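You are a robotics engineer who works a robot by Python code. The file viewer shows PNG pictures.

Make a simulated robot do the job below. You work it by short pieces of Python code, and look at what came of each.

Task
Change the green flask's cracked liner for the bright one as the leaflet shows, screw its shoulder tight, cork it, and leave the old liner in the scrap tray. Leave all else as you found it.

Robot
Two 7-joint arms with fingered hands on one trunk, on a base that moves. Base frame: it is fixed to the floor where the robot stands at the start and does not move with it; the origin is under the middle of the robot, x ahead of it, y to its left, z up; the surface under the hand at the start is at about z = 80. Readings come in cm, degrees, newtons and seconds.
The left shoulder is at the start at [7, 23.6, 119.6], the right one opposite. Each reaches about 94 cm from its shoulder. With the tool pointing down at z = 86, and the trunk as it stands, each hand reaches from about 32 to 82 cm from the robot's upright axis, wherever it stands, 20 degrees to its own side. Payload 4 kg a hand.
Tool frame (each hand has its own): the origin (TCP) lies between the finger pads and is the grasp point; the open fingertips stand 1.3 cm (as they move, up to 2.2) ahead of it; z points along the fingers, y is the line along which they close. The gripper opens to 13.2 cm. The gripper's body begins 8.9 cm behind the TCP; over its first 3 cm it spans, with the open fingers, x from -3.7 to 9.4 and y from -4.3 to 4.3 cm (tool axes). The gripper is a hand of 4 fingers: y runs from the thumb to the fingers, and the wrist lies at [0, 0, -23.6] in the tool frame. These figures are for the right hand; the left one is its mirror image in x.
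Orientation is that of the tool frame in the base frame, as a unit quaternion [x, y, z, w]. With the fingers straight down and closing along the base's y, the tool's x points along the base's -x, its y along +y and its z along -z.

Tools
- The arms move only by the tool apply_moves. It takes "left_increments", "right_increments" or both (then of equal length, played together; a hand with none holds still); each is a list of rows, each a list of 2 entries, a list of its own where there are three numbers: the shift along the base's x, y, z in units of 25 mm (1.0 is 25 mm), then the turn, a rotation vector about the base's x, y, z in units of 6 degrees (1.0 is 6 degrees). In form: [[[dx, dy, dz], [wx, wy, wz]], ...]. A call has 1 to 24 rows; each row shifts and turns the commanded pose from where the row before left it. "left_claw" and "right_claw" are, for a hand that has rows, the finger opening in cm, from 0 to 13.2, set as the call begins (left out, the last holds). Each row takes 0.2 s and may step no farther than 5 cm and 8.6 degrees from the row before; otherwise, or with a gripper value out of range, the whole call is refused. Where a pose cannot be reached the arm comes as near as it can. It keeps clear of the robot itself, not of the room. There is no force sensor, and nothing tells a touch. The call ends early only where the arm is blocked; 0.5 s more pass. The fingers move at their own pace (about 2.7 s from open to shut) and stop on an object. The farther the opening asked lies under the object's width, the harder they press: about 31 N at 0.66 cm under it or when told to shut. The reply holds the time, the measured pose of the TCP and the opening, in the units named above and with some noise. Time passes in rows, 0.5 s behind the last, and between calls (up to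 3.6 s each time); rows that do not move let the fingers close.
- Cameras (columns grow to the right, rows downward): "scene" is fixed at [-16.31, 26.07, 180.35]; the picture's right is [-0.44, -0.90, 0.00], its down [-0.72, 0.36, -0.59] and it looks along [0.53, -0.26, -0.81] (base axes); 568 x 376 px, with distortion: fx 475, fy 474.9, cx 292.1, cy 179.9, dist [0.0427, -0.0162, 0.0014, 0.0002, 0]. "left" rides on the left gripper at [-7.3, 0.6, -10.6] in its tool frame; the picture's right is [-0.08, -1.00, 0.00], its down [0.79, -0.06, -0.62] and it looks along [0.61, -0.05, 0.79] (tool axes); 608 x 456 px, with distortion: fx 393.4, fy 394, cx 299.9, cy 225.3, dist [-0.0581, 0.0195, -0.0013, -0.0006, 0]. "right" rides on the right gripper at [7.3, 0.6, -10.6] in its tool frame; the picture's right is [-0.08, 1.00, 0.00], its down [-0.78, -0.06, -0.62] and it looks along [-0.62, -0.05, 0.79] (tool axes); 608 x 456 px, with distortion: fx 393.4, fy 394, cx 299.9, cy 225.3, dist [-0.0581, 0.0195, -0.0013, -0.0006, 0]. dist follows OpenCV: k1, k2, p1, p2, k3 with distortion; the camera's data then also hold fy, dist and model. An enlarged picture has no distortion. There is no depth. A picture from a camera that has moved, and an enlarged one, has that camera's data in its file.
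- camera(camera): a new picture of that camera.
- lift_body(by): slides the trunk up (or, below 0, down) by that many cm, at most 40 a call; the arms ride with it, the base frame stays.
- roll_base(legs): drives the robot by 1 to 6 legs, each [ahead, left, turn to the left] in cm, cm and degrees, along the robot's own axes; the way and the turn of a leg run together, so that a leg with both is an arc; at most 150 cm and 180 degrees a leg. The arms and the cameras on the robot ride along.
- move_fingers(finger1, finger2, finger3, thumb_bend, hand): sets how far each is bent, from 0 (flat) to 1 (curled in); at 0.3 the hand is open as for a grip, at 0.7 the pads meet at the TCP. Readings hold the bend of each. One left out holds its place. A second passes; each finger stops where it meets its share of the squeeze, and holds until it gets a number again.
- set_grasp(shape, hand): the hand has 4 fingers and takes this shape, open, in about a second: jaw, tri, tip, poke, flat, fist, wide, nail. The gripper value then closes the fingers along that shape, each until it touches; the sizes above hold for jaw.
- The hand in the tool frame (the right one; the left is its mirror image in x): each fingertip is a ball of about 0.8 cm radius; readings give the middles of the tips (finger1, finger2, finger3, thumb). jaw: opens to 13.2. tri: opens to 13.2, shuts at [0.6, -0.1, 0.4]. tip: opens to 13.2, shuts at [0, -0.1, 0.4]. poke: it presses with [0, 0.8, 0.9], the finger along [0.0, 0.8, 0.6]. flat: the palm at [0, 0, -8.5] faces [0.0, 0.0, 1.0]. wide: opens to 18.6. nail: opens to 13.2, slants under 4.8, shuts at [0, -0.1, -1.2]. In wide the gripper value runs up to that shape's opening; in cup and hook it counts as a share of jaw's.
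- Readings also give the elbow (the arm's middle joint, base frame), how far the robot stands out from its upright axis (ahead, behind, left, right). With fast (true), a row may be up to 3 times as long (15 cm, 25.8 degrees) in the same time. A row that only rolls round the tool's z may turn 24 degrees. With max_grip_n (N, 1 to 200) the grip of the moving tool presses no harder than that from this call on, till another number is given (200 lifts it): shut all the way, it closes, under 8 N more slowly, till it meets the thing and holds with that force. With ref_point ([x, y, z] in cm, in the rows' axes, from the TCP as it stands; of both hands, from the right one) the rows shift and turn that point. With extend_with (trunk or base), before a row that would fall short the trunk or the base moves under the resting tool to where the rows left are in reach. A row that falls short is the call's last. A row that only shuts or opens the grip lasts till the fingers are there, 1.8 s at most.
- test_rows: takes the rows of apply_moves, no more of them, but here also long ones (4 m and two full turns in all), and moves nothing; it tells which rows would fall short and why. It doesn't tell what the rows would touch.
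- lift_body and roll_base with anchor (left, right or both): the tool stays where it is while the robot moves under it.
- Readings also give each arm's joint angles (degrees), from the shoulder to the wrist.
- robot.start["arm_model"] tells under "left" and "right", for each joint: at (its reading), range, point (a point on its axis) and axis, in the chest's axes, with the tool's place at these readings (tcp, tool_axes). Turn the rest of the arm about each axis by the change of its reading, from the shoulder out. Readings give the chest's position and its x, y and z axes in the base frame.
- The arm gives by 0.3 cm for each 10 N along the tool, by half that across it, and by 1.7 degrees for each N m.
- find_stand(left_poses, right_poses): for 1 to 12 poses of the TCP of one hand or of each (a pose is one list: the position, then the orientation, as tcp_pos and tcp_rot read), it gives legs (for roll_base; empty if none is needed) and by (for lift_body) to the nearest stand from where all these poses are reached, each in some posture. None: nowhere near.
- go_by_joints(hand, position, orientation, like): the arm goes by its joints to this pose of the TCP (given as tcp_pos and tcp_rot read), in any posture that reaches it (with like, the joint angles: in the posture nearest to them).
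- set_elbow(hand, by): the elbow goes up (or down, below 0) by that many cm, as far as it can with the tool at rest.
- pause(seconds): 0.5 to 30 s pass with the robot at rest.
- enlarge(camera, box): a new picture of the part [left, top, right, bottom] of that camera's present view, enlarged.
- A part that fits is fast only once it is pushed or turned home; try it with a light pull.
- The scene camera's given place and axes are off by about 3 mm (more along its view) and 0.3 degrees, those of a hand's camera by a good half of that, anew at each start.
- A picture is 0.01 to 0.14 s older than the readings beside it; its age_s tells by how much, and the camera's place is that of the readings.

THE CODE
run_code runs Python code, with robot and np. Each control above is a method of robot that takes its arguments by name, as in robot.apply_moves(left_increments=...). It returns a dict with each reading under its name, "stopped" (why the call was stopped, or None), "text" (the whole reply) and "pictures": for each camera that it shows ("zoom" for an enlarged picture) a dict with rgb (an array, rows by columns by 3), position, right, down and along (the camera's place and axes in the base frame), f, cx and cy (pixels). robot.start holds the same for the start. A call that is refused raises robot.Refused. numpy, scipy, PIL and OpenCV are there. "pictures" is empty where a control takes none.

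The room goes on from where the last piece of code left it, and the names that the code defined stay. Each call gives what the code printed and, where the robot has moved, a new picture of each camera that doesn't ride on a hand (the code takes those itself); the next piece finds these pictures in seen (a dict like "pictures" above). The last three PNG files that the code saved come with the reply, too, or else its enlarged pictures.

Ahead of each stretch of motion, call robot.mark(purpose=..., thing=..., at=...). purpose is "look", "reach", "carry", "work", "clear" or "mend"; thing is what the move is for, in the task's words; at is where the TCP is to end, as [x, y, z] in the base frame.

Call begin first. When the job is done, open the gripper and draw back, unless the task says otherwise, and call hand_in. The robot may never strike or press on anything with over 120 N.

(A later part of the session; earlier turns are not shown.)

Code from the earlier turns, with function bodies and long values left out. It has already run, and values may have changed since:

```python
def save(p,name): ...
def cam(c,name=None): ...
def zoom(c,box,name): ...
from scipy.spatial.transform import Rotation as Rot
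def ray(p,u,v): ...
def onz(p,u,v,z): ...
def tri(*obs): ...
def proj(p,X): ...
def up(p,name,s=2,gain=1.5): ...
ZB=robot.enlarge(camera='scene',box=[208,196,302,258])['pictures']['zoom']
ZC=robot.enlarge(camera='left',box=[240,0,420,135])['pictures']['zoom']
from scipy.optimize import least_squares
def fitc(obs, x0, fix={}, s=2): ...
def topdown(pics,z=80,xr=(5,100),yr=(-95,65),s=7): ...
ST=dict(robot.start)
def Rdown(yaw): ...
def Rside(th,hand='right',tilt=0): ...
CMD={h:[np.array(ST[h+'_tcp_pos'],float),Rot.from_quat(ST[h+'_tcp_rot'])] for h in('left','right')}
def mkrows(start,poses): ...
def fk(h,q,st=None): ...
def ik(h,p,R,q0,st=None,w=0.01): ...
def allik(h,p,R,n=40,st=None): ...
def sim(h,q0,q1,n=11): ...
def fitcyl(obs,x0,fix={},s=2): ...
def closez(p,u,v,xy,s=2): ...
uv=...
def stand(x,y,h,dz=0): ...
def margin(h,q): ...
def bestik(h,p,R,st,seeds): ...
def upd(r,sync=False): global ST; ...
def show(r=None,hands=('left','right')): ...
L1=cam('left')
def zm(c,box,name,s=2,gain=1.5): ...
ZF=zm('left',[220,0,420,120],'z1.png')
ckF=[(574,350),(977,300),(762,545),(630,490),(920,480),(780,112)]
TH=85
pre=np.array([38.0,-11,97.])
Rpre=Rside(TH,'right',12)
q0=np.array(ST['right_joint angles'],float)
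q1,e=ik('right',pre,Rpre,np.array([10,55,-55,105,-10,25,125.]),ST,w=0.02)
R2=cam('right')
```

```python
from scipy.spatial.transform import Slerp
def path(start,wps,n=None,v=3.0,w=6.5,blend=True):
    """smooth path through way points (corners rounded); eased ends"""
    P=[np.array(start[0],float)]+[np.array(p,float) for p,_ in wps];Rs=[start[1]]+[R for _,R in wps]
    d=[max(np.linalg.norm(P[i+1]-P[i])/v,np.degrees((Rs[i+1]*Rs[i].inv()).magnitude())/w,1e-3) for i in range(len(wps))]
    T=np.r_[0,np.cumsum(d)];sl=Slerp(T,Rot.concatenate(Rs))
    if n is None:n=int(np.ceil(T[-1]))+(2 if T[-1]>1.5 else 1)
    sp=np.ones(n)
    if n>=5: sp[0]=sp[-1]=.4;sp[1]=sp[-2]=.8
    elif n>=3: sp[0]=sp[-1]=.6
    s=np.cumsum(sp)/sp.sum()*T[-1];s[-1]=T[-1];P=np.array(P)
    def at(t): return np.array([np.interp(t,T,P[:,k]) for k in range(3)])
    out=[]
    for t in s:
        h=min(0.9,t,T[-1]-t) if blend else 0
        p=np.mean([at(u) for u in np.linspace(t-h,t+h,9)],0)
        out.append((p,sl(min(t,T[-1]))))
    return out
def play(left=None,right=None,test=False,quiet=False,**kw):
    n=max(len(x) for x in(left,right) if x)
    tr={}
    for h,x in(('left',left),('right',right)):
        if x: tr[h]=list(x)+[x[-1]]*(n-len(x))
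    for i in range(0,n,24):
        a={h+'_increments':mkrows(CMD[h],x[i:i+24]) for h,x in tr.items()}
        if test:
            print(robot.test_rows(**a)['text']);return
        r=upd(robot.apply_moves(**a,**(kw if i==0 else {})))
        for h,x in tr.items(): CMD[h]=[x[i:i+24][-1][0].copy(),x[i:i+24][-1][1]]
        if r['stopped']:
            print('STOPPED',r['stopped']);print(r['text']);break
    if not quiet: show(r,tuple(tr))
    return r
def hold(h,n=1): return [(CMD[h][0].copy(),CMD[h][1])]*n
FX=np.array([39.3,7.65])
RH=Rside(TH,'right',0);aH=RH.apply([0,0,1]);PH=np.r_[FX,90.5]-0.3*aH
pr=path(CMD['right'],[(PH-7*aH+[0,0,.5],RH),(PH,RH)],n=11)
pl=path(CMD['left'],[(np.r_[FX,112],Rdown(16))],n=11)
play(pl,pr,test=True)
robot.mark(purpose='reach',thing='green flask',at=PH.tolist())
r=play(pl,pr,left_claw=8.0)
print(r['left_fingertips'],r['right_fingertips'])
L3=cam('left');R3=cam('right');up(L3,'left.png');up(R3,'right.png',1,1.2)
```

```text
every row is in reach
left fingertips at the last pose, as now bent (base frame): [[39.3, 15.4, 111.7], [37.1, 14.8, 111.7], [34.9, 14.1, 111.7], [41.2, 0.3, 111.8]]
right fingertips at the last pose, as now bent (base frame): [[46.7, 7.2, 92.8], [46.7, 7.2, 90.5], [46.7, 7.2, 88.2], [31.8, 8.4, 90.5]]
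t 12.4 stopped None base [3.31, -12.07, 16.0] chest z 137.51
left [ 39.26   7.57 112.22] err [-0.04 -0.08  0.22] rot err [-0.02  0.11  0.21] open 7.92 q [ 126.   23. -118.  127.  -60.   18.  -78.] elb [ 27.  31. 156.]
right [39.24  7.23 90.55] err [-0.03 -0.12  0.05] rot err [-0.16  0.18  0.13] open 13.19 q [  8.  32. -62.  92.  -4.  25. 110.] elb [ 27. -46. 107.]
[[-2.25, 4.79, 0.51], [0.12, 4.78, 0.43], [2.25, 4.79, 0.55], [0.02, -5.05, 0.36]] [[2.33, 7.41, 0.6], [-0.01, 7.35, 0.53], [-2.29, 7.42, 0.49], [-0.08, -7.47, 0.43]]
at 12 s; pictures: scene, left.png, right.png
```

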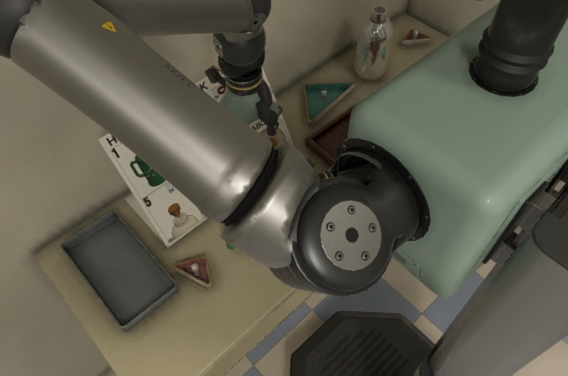

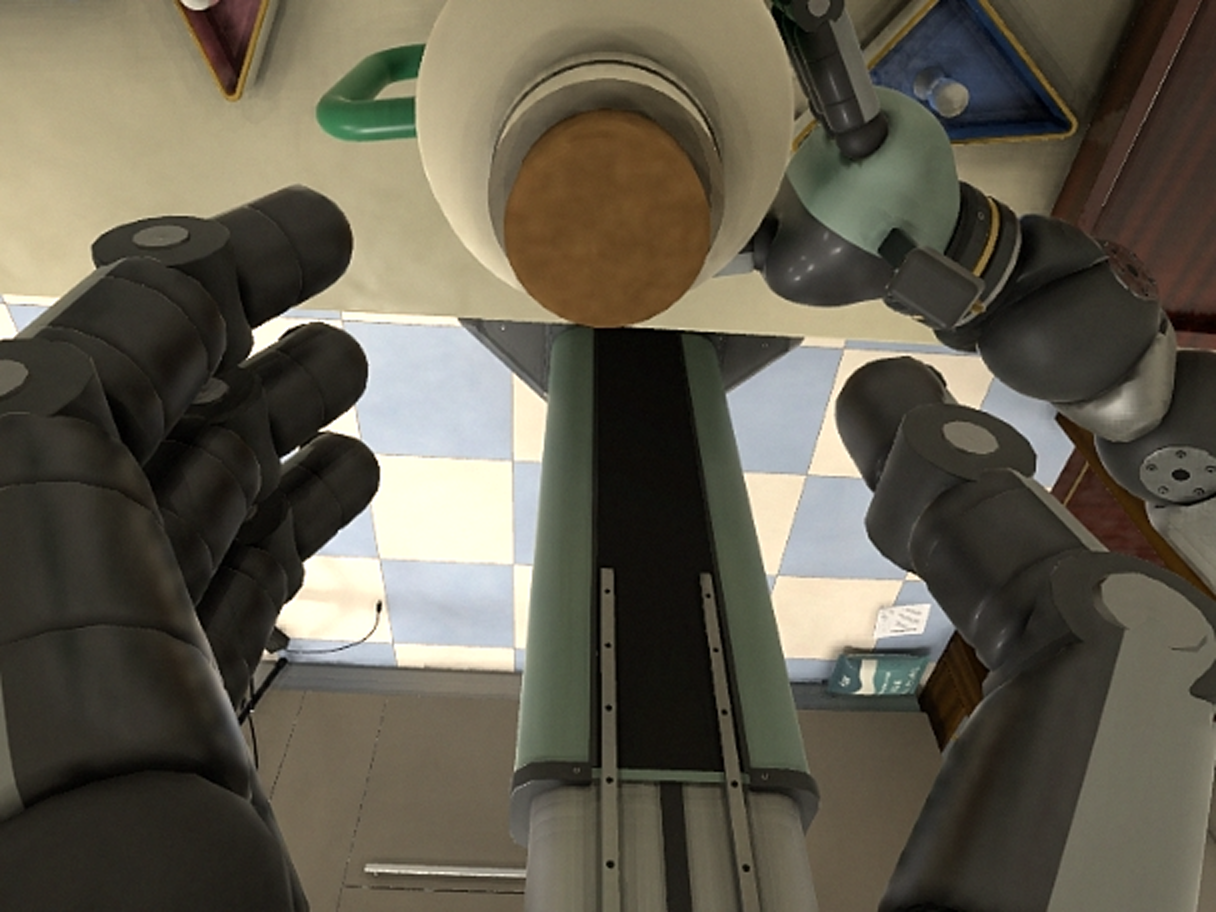

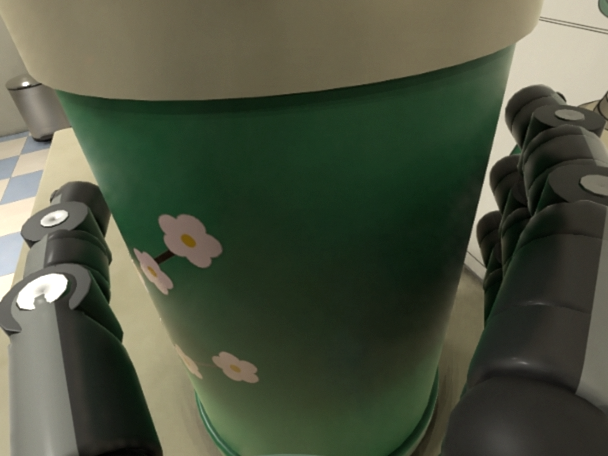

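```python
ZJ=zm('left',[220,0,400,170],'z1.png')
print('body R3',fitcyl([(R3,[(58,95),(105,195),(190,375),(514,45),(478,210),(440,365)])],[39.2,7.5,5.4],s=1))
print('body both',fitcyl([(R3,[(116,190),(210,390),(380,750),(1028,90),(956,420),(880,730)]),(R2,[(428,80),(492,345),(747,50),(730,325)])],[39.2,7.5,5.4]))
print('skirt',fitc([(R3,[(80,165),(200,192),(400,198),(700,175),(900,128),(1060,68)]),(R2,[(426,67),(480,88),(560,96),(650,85),(720,58),(750,35)])],[39.2,7.5,95.8,5.6]))
```

```text
body R3 (array([38.95, -3.3 , -0.  ]), array([0., 0., 0., 0., 0., 0.]))
body both (array([39.22,  7.51,  5.41]), array([ 0.01, -0.02, -0.03, -0.03,  0.02,  0.06,  0.04,  0.  , -0.02,
       -0.02]))
skirt (array([39.25,  7.93, 95.93,  5.8 ]), np.float64(0.089))
at 12 s; pictures: z1.png
```

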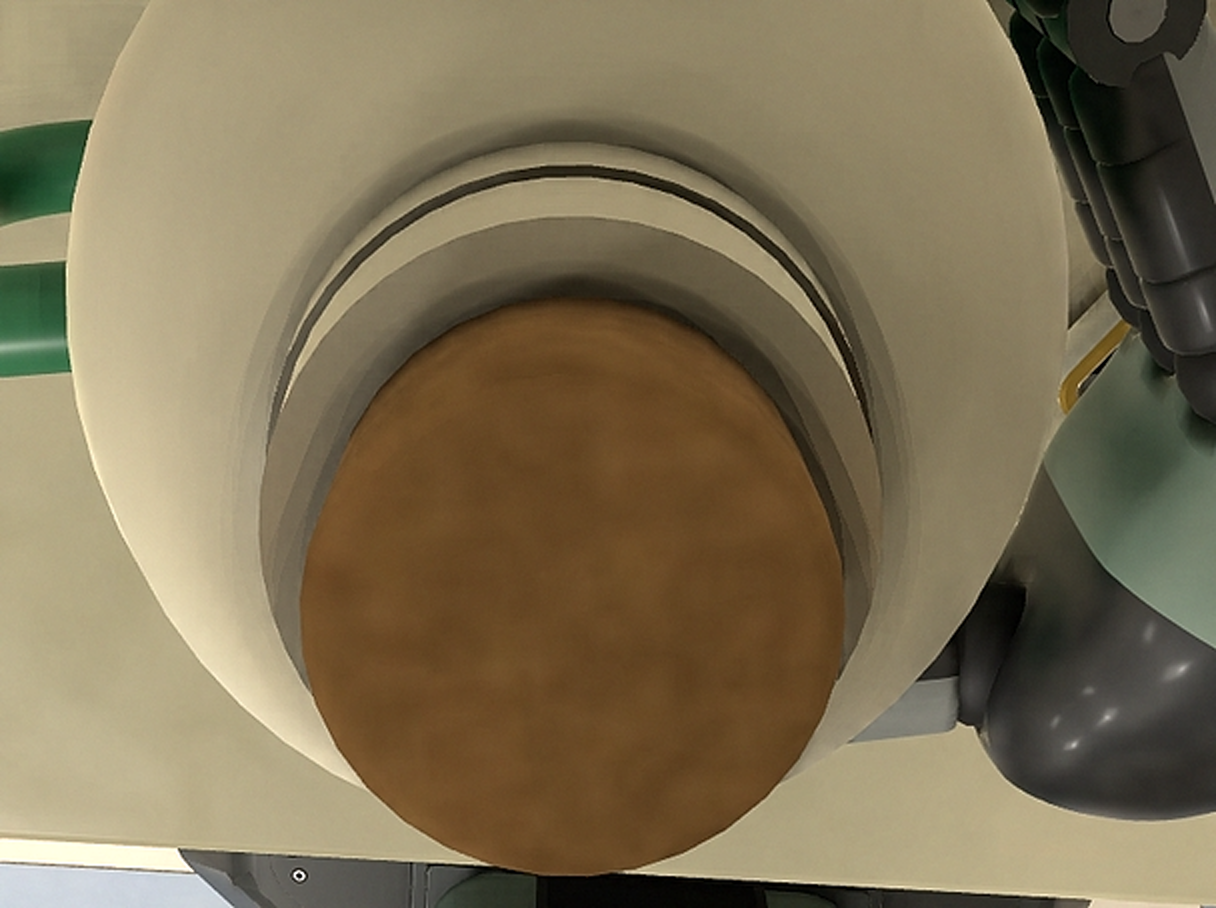

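```python
ckC=[(584,385),(1017,345),(785,589),(650,530),(950,505)]
ckJ=[(301,610),(845,610),(575,876),(362,790),(780,788),(320,715),(835,690),(450,853),(700,846)]
print('cork',fitc([(ZF,ckF[:5]),(ZC,ckC),(ZJ,ckJ)],[39,7,105,2.4]))
nC=[(800,35),(650,95),(545,230),(950,100),(528,350)];nF=[(760,26),(600,115),(530,260),(900,85),(997,240)];nJ=[(575,216),(400,275),(290,405),(260,520),(750,280),(865,425),(882,530),(280,635)]
nt=fitc([(ZC,nC),(ZF,nF),(ZJ,nJ)],[39,7,103,3]);print('neck top',nt)
print('groove',fitc([(ZC,[(790,8),(650,55),(545,160),(920,50),(514,300)]),(ZJ,[(575,171),(400,225),(300,345),(750,235),(855,390)])],[39.2,7.5,102,3],{'x':nt[0][0],'y':nt[0][1],'r':nt[0][3]}))
print('neck base',fitc([(ZJ,[(575,143),(420,192),(730,198)])],[39.2,7.5,102,3],{'x':nt[0][0],'y':nt[0][1],'r':nt[0][3]}))
print('cork low',fitc([(ZJ,[(580,299),(420,350),(740,352)])],[39.2,7.5,103,2.3],{'x':nt[0][0],'y':nt[0][1],'r':2.35}))
print('skirt top',fitc([(ZJ,[(66,300),(100,95),(150,2),(110,520),(230,690),(1068,290),(1035,90),(1015,530),(930,665)]),(ZF,[(322,170),(350,360),(500,555),(700,610),(950,525),(1095,325),(1132,130),(352,5)])],[39,7,97,6]))
```

```text
cork (array([ 39.47,   7.72, 105.86,   2.34]), np.float64(0.049))
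neck top (array([ 39.28,   7.62, 103.26,   2.97]), np.float64(0.05))
groove (array([ 39.28,   7.62, 101.27,   2.97]), np.float64(0.049))
neck base (array([ 39.28,   7.62, 100.35,   2.97]), np.float64(0.018))
cork low (array([ 39.28,   7.62, 103.39,   2.35]), np.float64(0.047))
skirt top (array([39.39,  7.71, 97.99,  5.79]), np.float64(0.058))
at 12 s; pictures: none, as the robot has not moved
```

```python
FX=np.array([39.3,7.63])
robot.mark(purpose='reach',thing='cork',at=[*FX,104.9])
pl=path(CMD['left'],[(np.r_[FX,104.8],Rdown(16))],n=6)
r=play(pl,hold('right'),right_claw=0,left_claw=6.8)
r=play(hold('left'),left_claw=0)
print(r['left_fingertips'],r['right_fingertips'],r['right_opening'])
L4=cam('left');R4=cam('right')
```

```text
t 14.1 stopped None base [3.31, -12.07, 16.0] chest z 137.61
left [ 39.18   7.56 105.06] err [-0.12 -0.07  0.26] rot err [-0.03  0.23  0.21] open 6.73 q [ 117.   20. -123.  125.  -57.    8.  -79.] elb [ 30.  30. 152.]
right [39.28  7.22 90.56] err [ 0.01 -0.13  0.06] rot err [-0.28  0.18  0.13] open 10.77 q [  8.  32. -62.  92.  -4.  26. 110.] elb [ 26. -47. 107.]
t 15.8 stopped None base [3.31, -12.07, 16.0] chest z 137.61
left [ 39.18   7.73 105.04] err [-0.12  0.1   0.24] rot err [0.1  0.13 0.21] open 3.78 q [ 117.   20. -124.  126.  -57.    8.  -79.] elb [ 30.  30. 152.]
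[[-2.35, 2.18, 0.61], [0.02, 3.03, 0.48], [2.28, 2.01, 0.53], [0.07, -3.3, 0.4]] [[2.28, 5.94, 0.48], [-0.06, 5.96, 0.54], [-2.37, 6.01, 0.68], [0.01, -5.97, 0.36]] 10.33
at 16 s; pictures: scene, left.png, right.png
```

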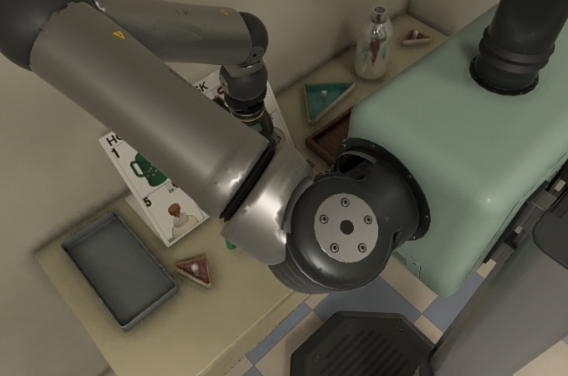

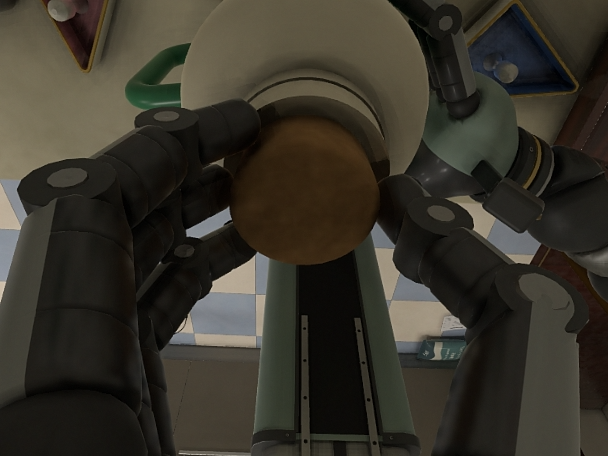

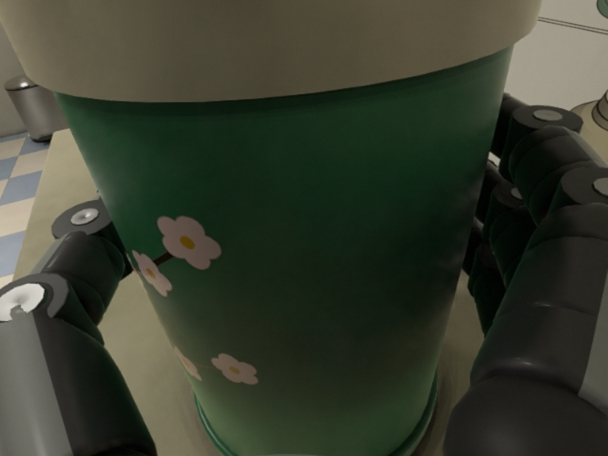

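```python
CMD['left'][0]+= [-0.07,-0.08,0.23]; CMD['right'][0]+=[-0.01,-0.11,0.04]
CORK_IN=np.array(ST['left_tcp_pos']); print(CORK_IN)
robot.mark(purpose='work',thing='cork',at=[*FX,109.5])
p0=CMD['left'][0].copy()
pl=[(p0+[0,0,d],Rdown(16+a)) for d,a in [(.2,3),(.5,7),(.9,11),(1.4,14),(2.1,15),(3,15),(4,15),(4.6,15)]]
r=play(pl);show(r,['right']);print(r['left_fingertips'])
L5=cam('left');R5=cam('right');up(L5,'left.png')
```

```text
[ 39.18   7.73 105.04]
t 17.9 stopped None base [3.31, -12.07, 16.0] chest z 137.58
left [ 39.12   7.59 109.78] err [-0.11  0.04  0.15] rot err [-0.14  0.08 -0.04] open 3.46 q [ 122.   22. -119.  127.  -60.   14.  -64.] elb [ 28.  31. 154.]
t 17.9 stopped None base [3.31, -12.07, 16.0] chest z 137.58
right [39.24  7.22 90.55] err [-0.02 -0.02  0.01] rot err [-0.22  0.24  0.3 ] open 10.3 q [  8.  32. -62.  92.  -4.  25. 110.] elb [ 26. -47. 107.]
[[-2.27, 1.85, 0.52], [-0.03, 2.87, 0.5], [2.22, 1.61, 0.47], [0.03, -2.85, 0.18]]
at 18 s; pictures: scene, right.png, left.png
```

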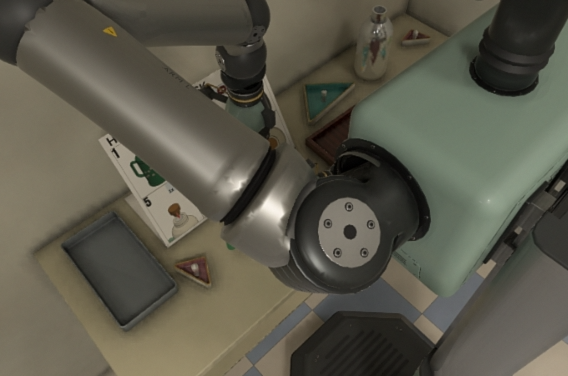

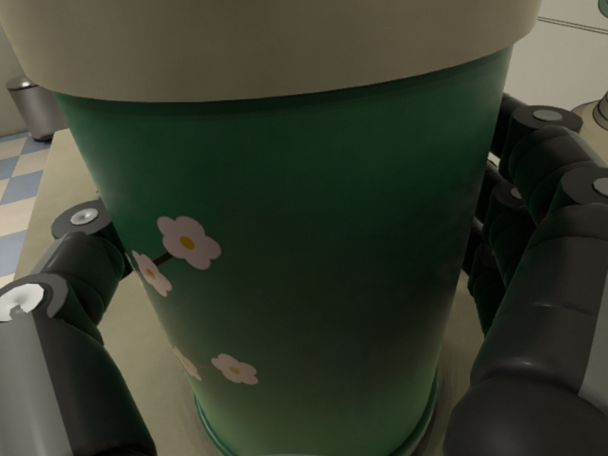

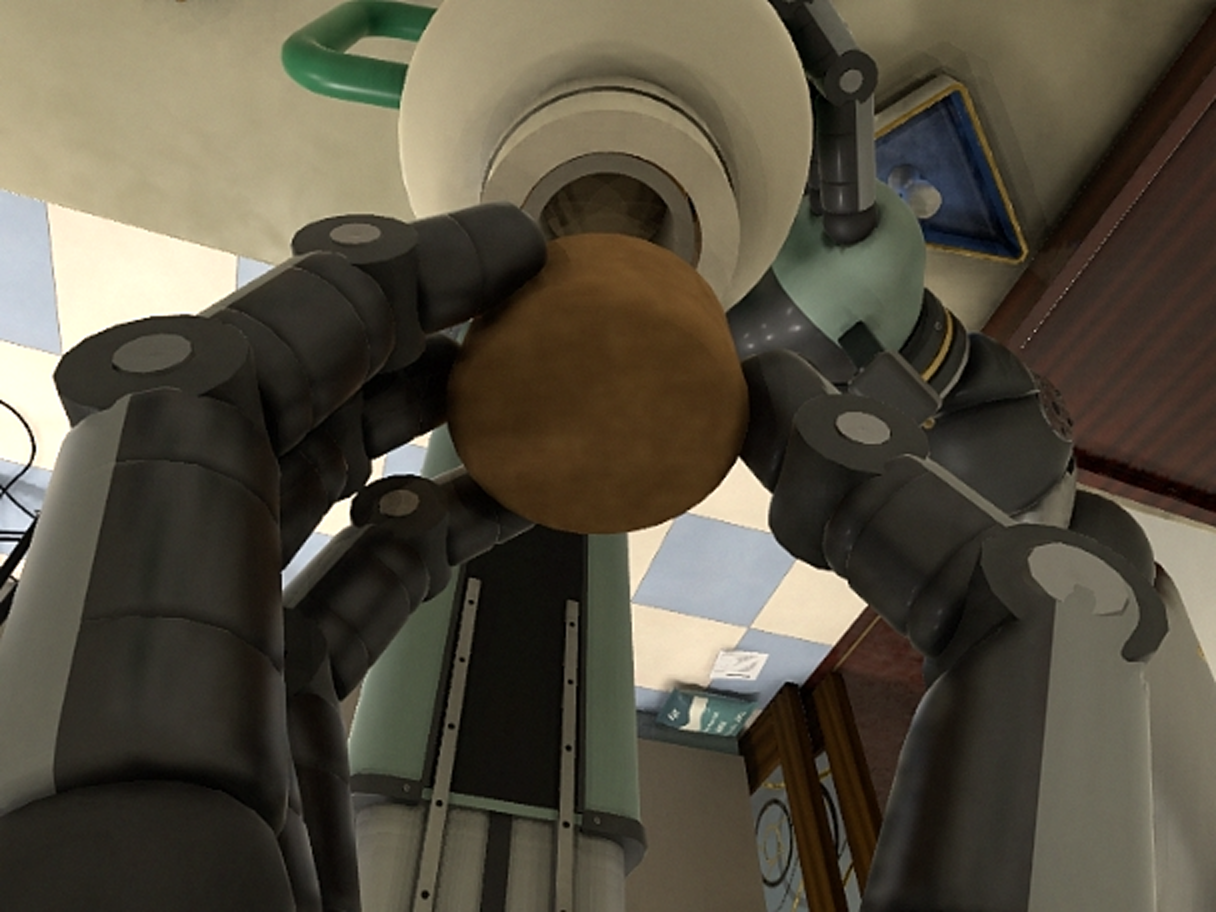

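```python
CK=np.array([23.5,22.5])
pl=path(CMD['left'],[([29,17.5,109],Rdown(25)),([*CK,99],Rdown(18)),([*CK,87.5],Rdown(16))],v=3.5)
play(pl,test=True)
robot.mark(purpose='carry',thing='cork',at=[*CK,84])
r=play(pl);print(r['left_fingertips'])
S6=r['pictures']['scene'];L6=cam('left');up(L6,'left.png')
uv=proj(S6,[*CK,85])[0];print(uv)
ZK=zm('scene',[uv[0]-45,uv[1]-35,uv[0]+45,uv[1]+30],'z1.png')
```

```text
left hand would fall short: row 5, 6, 7, 8 (row 5: joint 4, 5 at its end (1 is at the shoulder); short by 1.0 cm and 1.0 degrees; another posture of the arm reaches the last pose; with extend_with the robot looks for a place from which the rows are in reach)
left fingertips at the last pose, as now bent (base frame): [[25.1, 25.0, 87.0], [22.6, 25.4, 87.0], [20.8, 23.5, 87.1], [24.2, 19.8, 87.2]]
t 19.9 stopped None base [3.31, -12.07, 16.0] chest z 137.16
left [ 30.24  16.72 108.9 ] err [ 6.74 -5.78 21.4 ] rot err [-0.02  0.11 10.02] open 3.42 q [ 105.   49. -100.  144.  -83.    7.  -76.] elb [ 20.  43. 143.]
[[-2.27, 1.85, 0.52], [-0.03, 2.87, 0.5], [2.26, 1.56, 0.35], [0.05, -2.82, 0.34]]
Traceback (most recent call last):
  File "code24", line 7, in <module>
    S6=r['pictures']['scene'];L6=cam('left');up(L6,'left.png')
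       ~~~~~~~~~~~~~^^^^^^^^^
KeyError: 'scene'
at 20 s; pictures: scene
```

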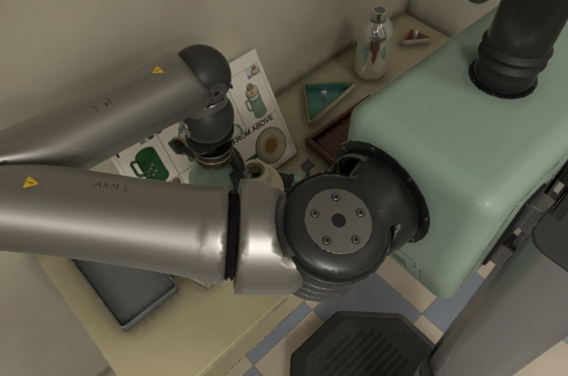

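```python
print(ST['text'])
def play(left=None,right=None,test=False,quiet=False,force=False,**kw):
    n=max(len(x) for x in(left,right) if x)
    tr={}
    for h,x in(('left',left),('right',right)):
        if x: tr[h]=list(x)+[x[-1]]*(n-len(x))
    for i in range(0,n,24):
        a={h+'_increments':mkrows(CMD[h],x[i:i+24]) for h,x in tr.items()}
        t=robot.test_rows(**a)['text']
        if test:
            print(t.split('\n')[0]);return 'fall short' not in t
        if 'fall short' in t and not force: raise RuntimeError(t)
        r=upd(robot.apply_moves(**a,**(kw if i==0 else {})))
        for h,x in tr.items(): CMD[h]=[x[i:i+24][-1][0].copy(),x[i:i+24][-1][1]]
        if r['stopped'] or 'short' in r['text']:
            print('STOPPED',r['stopped']);print(r['text']);show(r,tuple(tr));raise RuntimeError('stopped')
    if not quiet: show(r,tuple(tr))
    return r
upd(ST,'left')
print(robot.test_rows(left_increments=[[[0,0,0],[0,0,0]]])['text'])
for wps in ([([29,22,101],Rdown(22)),([25,23,93],Rdown(18)),([*CK,87.5],Rdown(16))],[([30,23,101],Rdown(22)),([27,24,92],Rdown(18)),([*CK,87.5],Rdown(16))]):
    play(path(CMD['left'],wps,v=3.5),test=True)
```

```text
time: 19.9
left_tcp_pos: [30.24, 16.72, 108.9]
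left_tcp_rot: [-0.225, 0.974, 0.0, -0.001]
left_opening: 3.42
left_shape: jaw
left_bend: [0.64, 0.57, 0.66, 0.58]
left_fingertips: [[-2.27, 1.85, 0.52], [-0.03, 2.87, 0.5], [2.26, 1.56, 0.35], [0.05, -2.82, 0.34]]
left_joint angles: [105.3, 49.4, -99.9, 144.3, -83.0, 7.3, -75.8]
left_elbow: [19.71, 42.97, 143.45]
left hand out of reach, approached as far as the arm can: row 5 (row 5: joint 4, 5 at its end (1 is at the shoulder); short by 1.1 cm and 1.0 degrees)
right_tcp_pos: [39.24, 7.28, 90.55]
right_tcp_rot: [0.522, 0.479, 0.519, -0.478]
right_opening: 10.29
right_shape: jaw
right_bend: [0.39, 0.39, 0.39, 0.39]
right_fingertips: [[2.34, 5.97, 0.48], [-0.06, 5.96, 0.54], [-2.37, 6.01, 0.68], [0.01, -5.97, 0.36]]
right_joint angles: [7.7, 32.4, -62.0, 92.2, -4.4, 25.0, 109.8]
right_elbow: [26.35, -46.54, 106.93]
left joints allow a turn about the tool's z of: [90.0, -240.0]
trunk travel left (down, up): [-85.5, 8.5]
robot x, y, heading: [3.31, -12.07, 16.0]
stands out: [46.7, 28.8, 55.0, 48.1]
chest position: [3.63, -11.66, 137.16]
chest axes: [[0.9603, 0.279, -0.0025], [-0.279, 0.9603, 0.0001], [0.0024, 0.0006, 1.0]]
every row is in reach
left fingertips at the last pose, as now bent (base frame): [[31.4, 19.3, 108.3], [28.9, 19.3, 108.3], [27.4, 17.0, 108.4], [31.4, 14.2, 108.5]]
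every row is in reach
every row is in reach
at 20 s; pictures: scene
```

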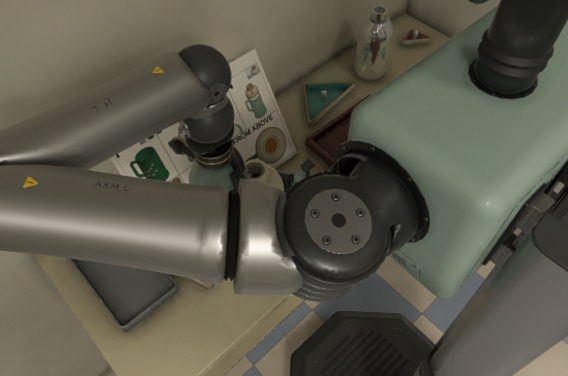

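```python
pl=path(CMD['left'],[([29,22,101],Rdown(22)),([25,23,93],Rdown(18)),([*CK,87.0],Rdown(16))],v=3.5)
robot.mark(purpose='carry',thing='cork',at=[*CK,84])
r=play(pl);print(r['left_fingertips'])
S6=cam('scene');L6=cam('left');up(L6,'left.png')
uv=proj(S6,[*CK,85])[0];print(uv)
ZK=zm('scene',[uv[0]-45,uv[1]-35,uv[0]+45,uv[1]+30],'z1.png')
```

```text
t 23.0 stopped None base [3.31, -12.07, 16.0] chest z 137.31
left [23.52 22.41 87.04] err [ 0.02 -0.09  0.04] rot err [-0.15  0.21  0.1 ] open 3.44 q [  80.   60. -124.  130.  -57.  -31. -117.] elb [ 14.  46. 132.]
[[-2.27, 1.85, 0.52], [-0.03, 2.87, 0.5], [2.26, 1.56, 0.35], [0.08, -2.84, 0.19]]
[222.3 304.5]
at 23 s; pictures: scene, scene.png, left.png, z1.png
```

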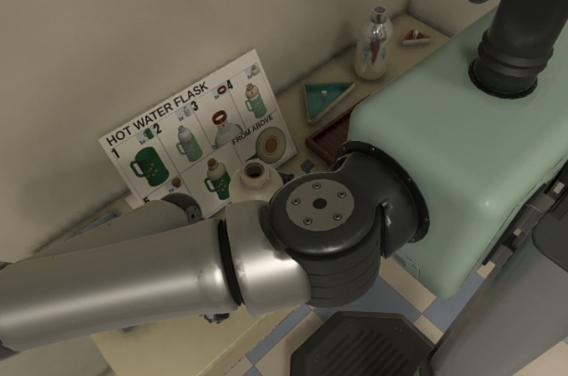

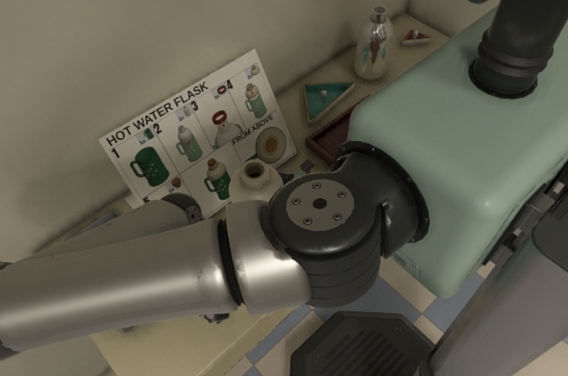

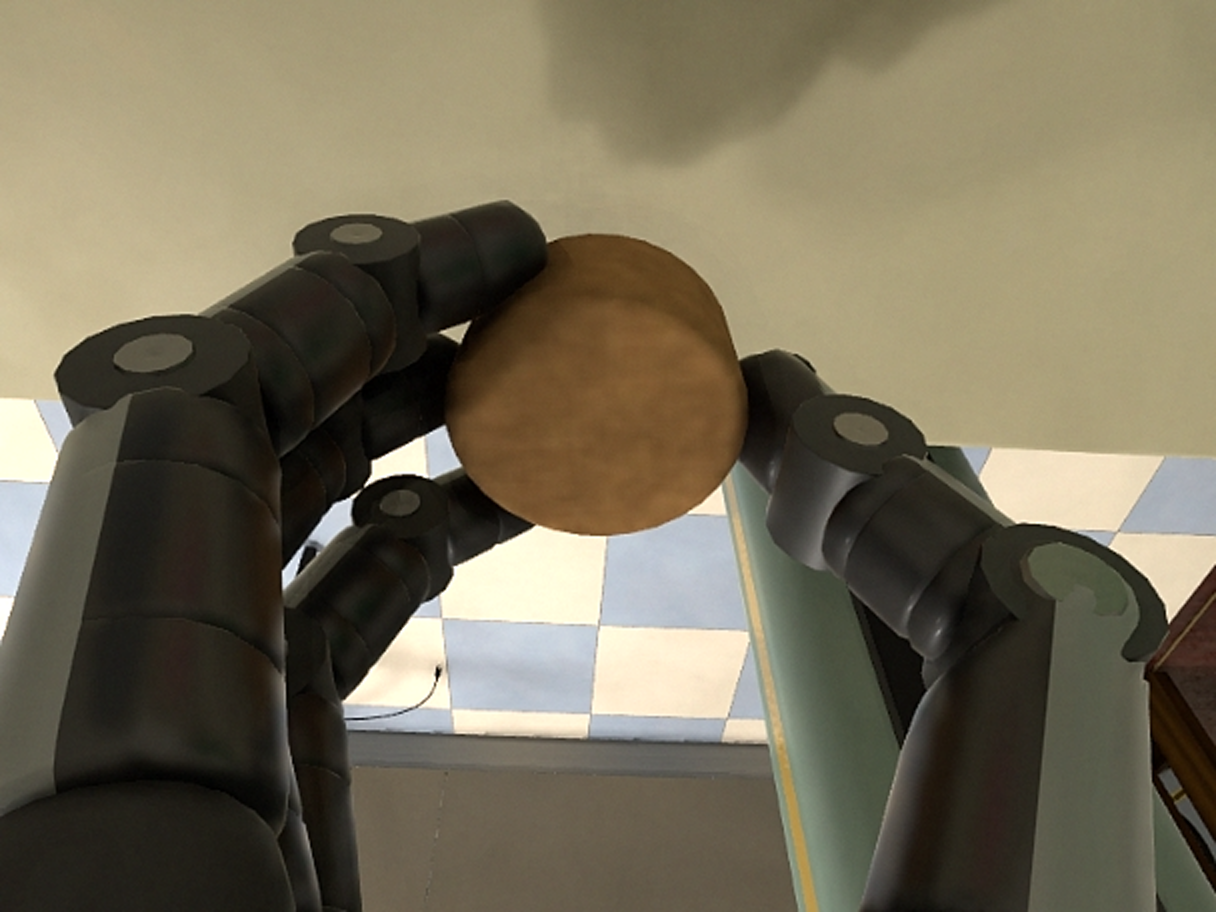

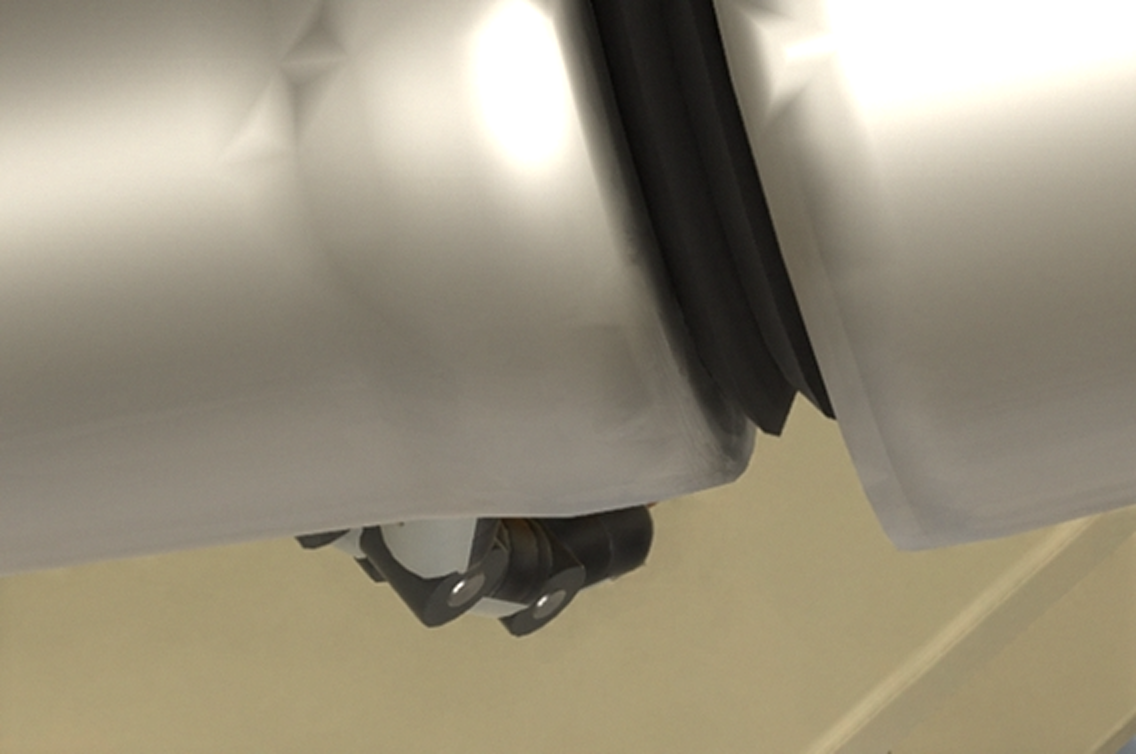

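```python
zm('scene',[95,45,305,215],'z1.png')
R6=cam('right');uv=proj(R6,[[*CK,85],[*CK,80]]);print(uv)
ZL=zm('right',[0,70,160,230],'z2.png')
ZM=zm('scene',[215,145,305,205],'z3.png')
```

```text
[[ 70.97 171.03]
 [ 97.95 225.22]]
at 23 s; pictures: right.png, z2.png, z3.png
```

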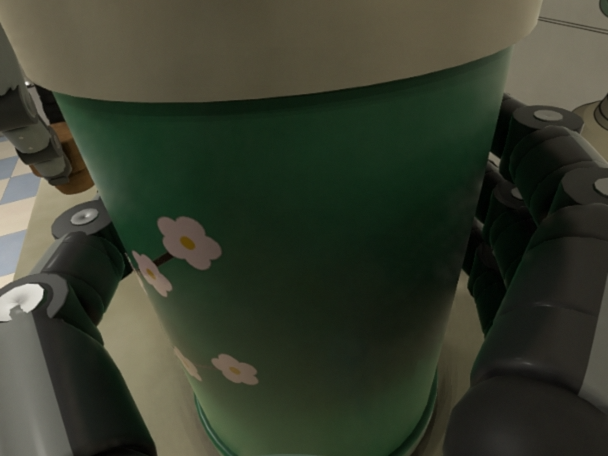

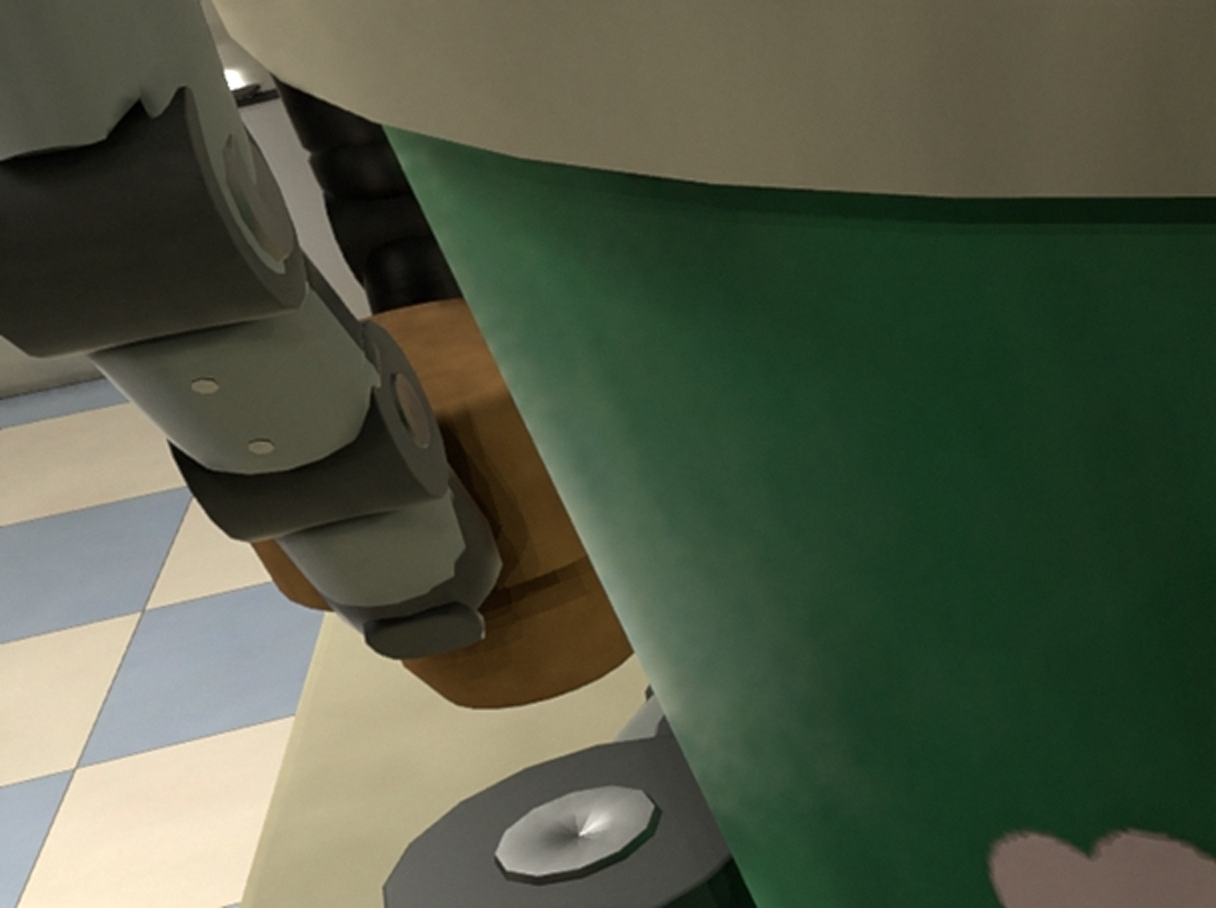

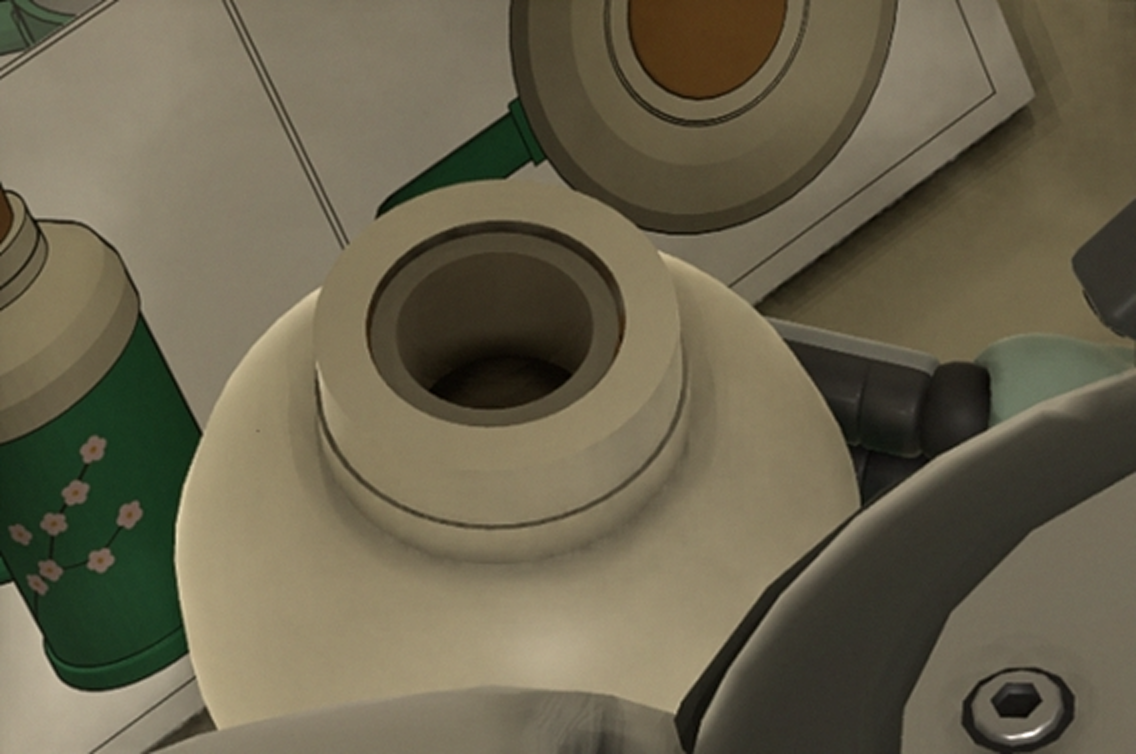

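```python
zm('scene',[95,45,305,215],'z1.png')
c=[23.5,22.4]
print('plug bottom',fitc([(ZL,[(440,692),(475,709),(540,702),(600,678),(632,655)])],[*c,83.5,1.5]),fitc([(ZL,[(440,692),(475,709),(540,702),(600,678),(632,655)])],[*c,83.5,1.5],{'x':c[0],'y':c[1]}))
print('head bottom',fitc([(ZL,[(285,597),(320,610),(520,585),(585,560)])],[*c,85.5,2.3],{'x':c[0],'y':c[1]}))
print('top',fitc([(ZL,[(370,318),(420,304),(460,299)])],[*c,87.5,2.3],{'x':c[0],'y':c[1],'r':2.35}))
print('scene neck top',fitc([(ZM,[(315,330),(500,180),(680,320),(500,470),(370,225),(640,230)])],[39.3,7.6,103.3,3],{'z':103.3}))
print('scene hole',fitc([(ZM,[(366,328),(495,221),(626,320),(497,427)])],[39.3,7.6,103.3,2],{'z':103.3}))
print('scene liner in',fitc([(ZM,[(397,330),(495,252),(594,328),(497,409)])],[39.3,7.6,103.3,2],{'z':103.0}))
print('edge',[onz(L6,u/2,v/2,80) for u,v in [(0,399),(1210,456)]],[onz(L1,u,v,80) for u,v in [(90,110),(480,131)]])
```

```text
plug bottom (array([38.99, -3.23, 97.91,  0.  ]), np.float64(0.0)) (array([23.5 , 22.4 , 83.78,  1.2 ]), np.float64(0.064))
head bottom (array([23.5 , 22.4 , 85.74,  2.11]), np.float64(0.069))
top (array([23.5 , 22.4 , 87.84,  2.35]), np.float64(0.04))
scene neck top (array([ 39.28,   7.05, 103.3 ,   2.95]), np.float64(0.006))
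scene hole (array([ 39.28,   7.07, 103.3 ,   2.1 ]), np.float64(0.005))
scene liner in (array([ 39.37,   7.06, 103.  ,   1.6 ]), np.float64(0.0))
edge [array([13.33, 36.47, 80.  ]), array([23.59,  3.13, 80.  ])] [array([13.14, 34.75, 80.  ]), array([ 30.62, -21.13,  80.  ])]
at 23 s; pictures: z1.png
```

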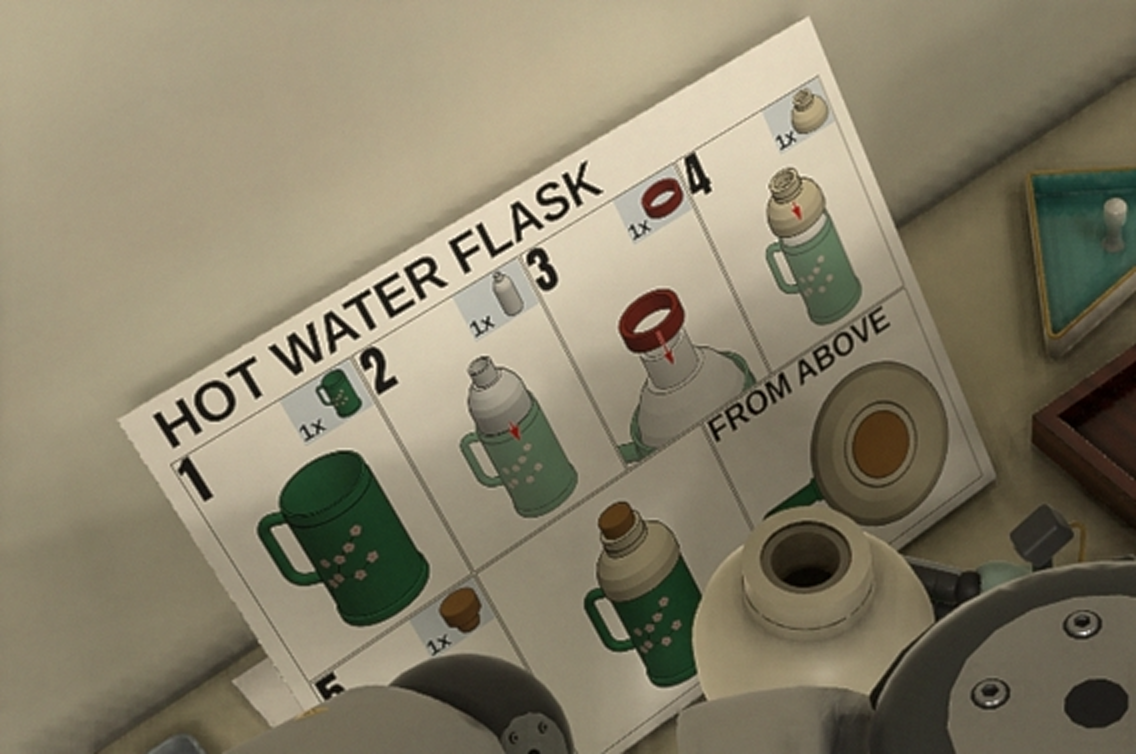

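```python
robot.mark(purpose='carry',thing='cork',at=[*CK,83.3])
r=play([(np.r_[CK,z],Rdown(16)) for z in (86,84.8,84,83.5,83.25)]);print(r['left_fingertips'])
L7=cam('left');up(L7,'left.png')
```

```text
t 24.2 stopped None base [3.31, -12.07, 16.0] chest z 137.32
left [23.47 22.49 83.22] err [-0.03 -0.01 -0.03] rot err [-0.03  0.23 -0.37] open 3.43 q [  74.   58. -125.  125.  -52.  -32. -122.] elb [ 15.  45. 130.]
[[-2.27, 1.85, 0.52], [-0.03, 2.87, 0.5], [2.26, 1.56, 0.35], [0.05, -2.83, 0.27]]
at 24 s; pictures: scene, left.png
```

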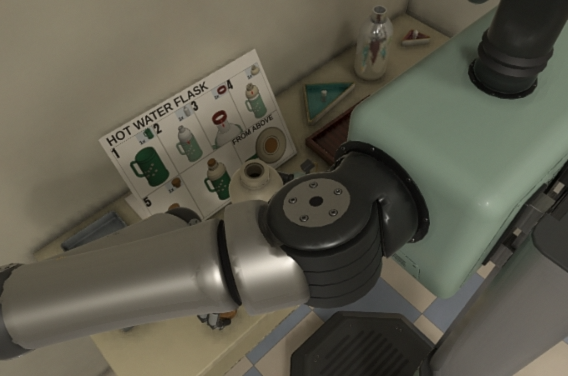

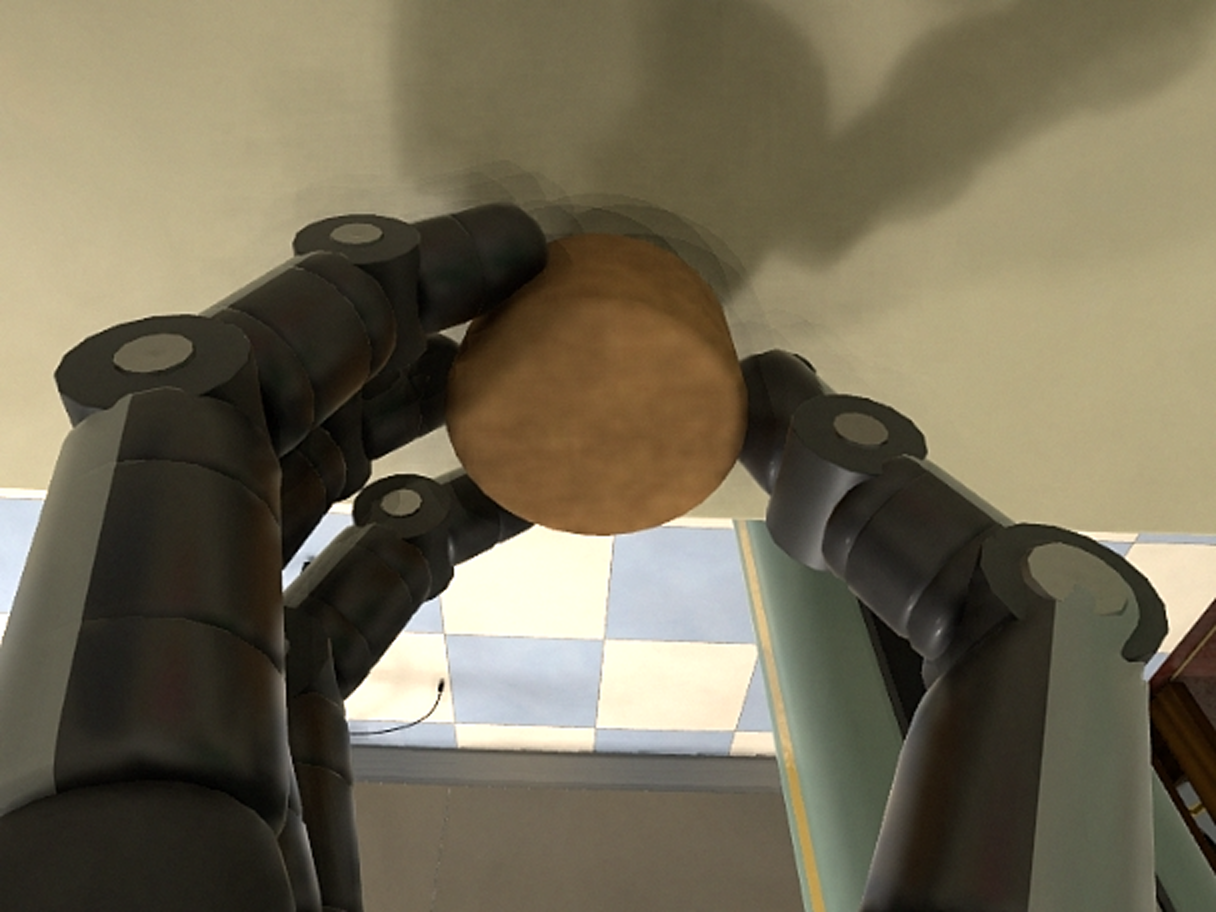

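```python
def fitline(obs):
    def res(q):
        o=[]
        for p,pts,s in obs:
            for u,v in pts:
                X=onz(p,(u+.5)/s-.5,(v+.5)/s-.5,q[2]);o.append((X[0]-q[0]+q[1]*X[1])*.96)
        return o
    r=least_squares(res,[24,.3,80]);return r.x,np.round(r.fun,2)
print(fitline([(L6,[(0,399),(1210,456)],2),(L7,[(0,488),(1210,533)],2),(ZF,[(0,767),(1210,838)],2),(L3,[(0,294),(900,341)],2),(R2,[(212,110),(300,660),(345,905)],2)]))
print(fitline([(L6,[(0,399),(1210,456)],2),(L7,[(0,488),(1210,533)],2),(ZF,[(0,767),(1210,838)],2),(L3,[(0,294),(900,341)],2)]))
for z in (79.4,79.7,80): print(fitc([(R2,[(491,370),(510,415),(560,445),(610,453),(680,436),(725,395),(736,350)])],[39,7.5,80,5.8],{'z':z})[0],fitc([(ZB,[(345,420),(420,578),(620,659),(735,645),(510,635)])],[39,7,80,5],{'z':z})[0])
```

```text
(array([24.07,  0.31, 79.35]), array([-0.1 , -0.01, -0.07,  0.09,  0.03,  0.12, -0.09,  0.15,  0.21,
       -0.15, -0.19]))
(array([24.15,  0.31, 79.36]), array([-0.02, -0.07,  0.01,  0.05,  0.03, -0.  , -0.  ,  0.01]))
[39.29  8.86 79.4   6.09] [39.65  6.64 79.4   6.11]
[39.28  8.54 79.7   6.02] [39.48  6.7  79.7   6.09]
[39.26  8.22 80.    5.95] [39.32  6.76 80.    6.07]
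at 24 s; pictures: none, as the robot has not moved
```

```python
r=play([(np.r_[CK,z],Rdown(16)) for z in (82.95,82.7)]);print(r['left_fingertips'])
L7=cam('left');up(L7,'left.png')
```

```text
t 24.9 stopped None base [3.31, -12.07, 16.0] chest z 137.27
left [23.55 22.3  83.19] err [ 0.05 -0.2   0.49] rot err [ 0.1   0.13 -0.37] open 3.47 q [  74.   57. -125.  124.  -51.  -33. -122.] elb [ 14.  45. 130.]
[[-2.34, 1.61, 0.44], [0.0, 2.91, 0.35], [2.26, 1.56, 0.35], [0.04, -2.77, 0.23]]
at 25 s; pictures: scene, left.png
```

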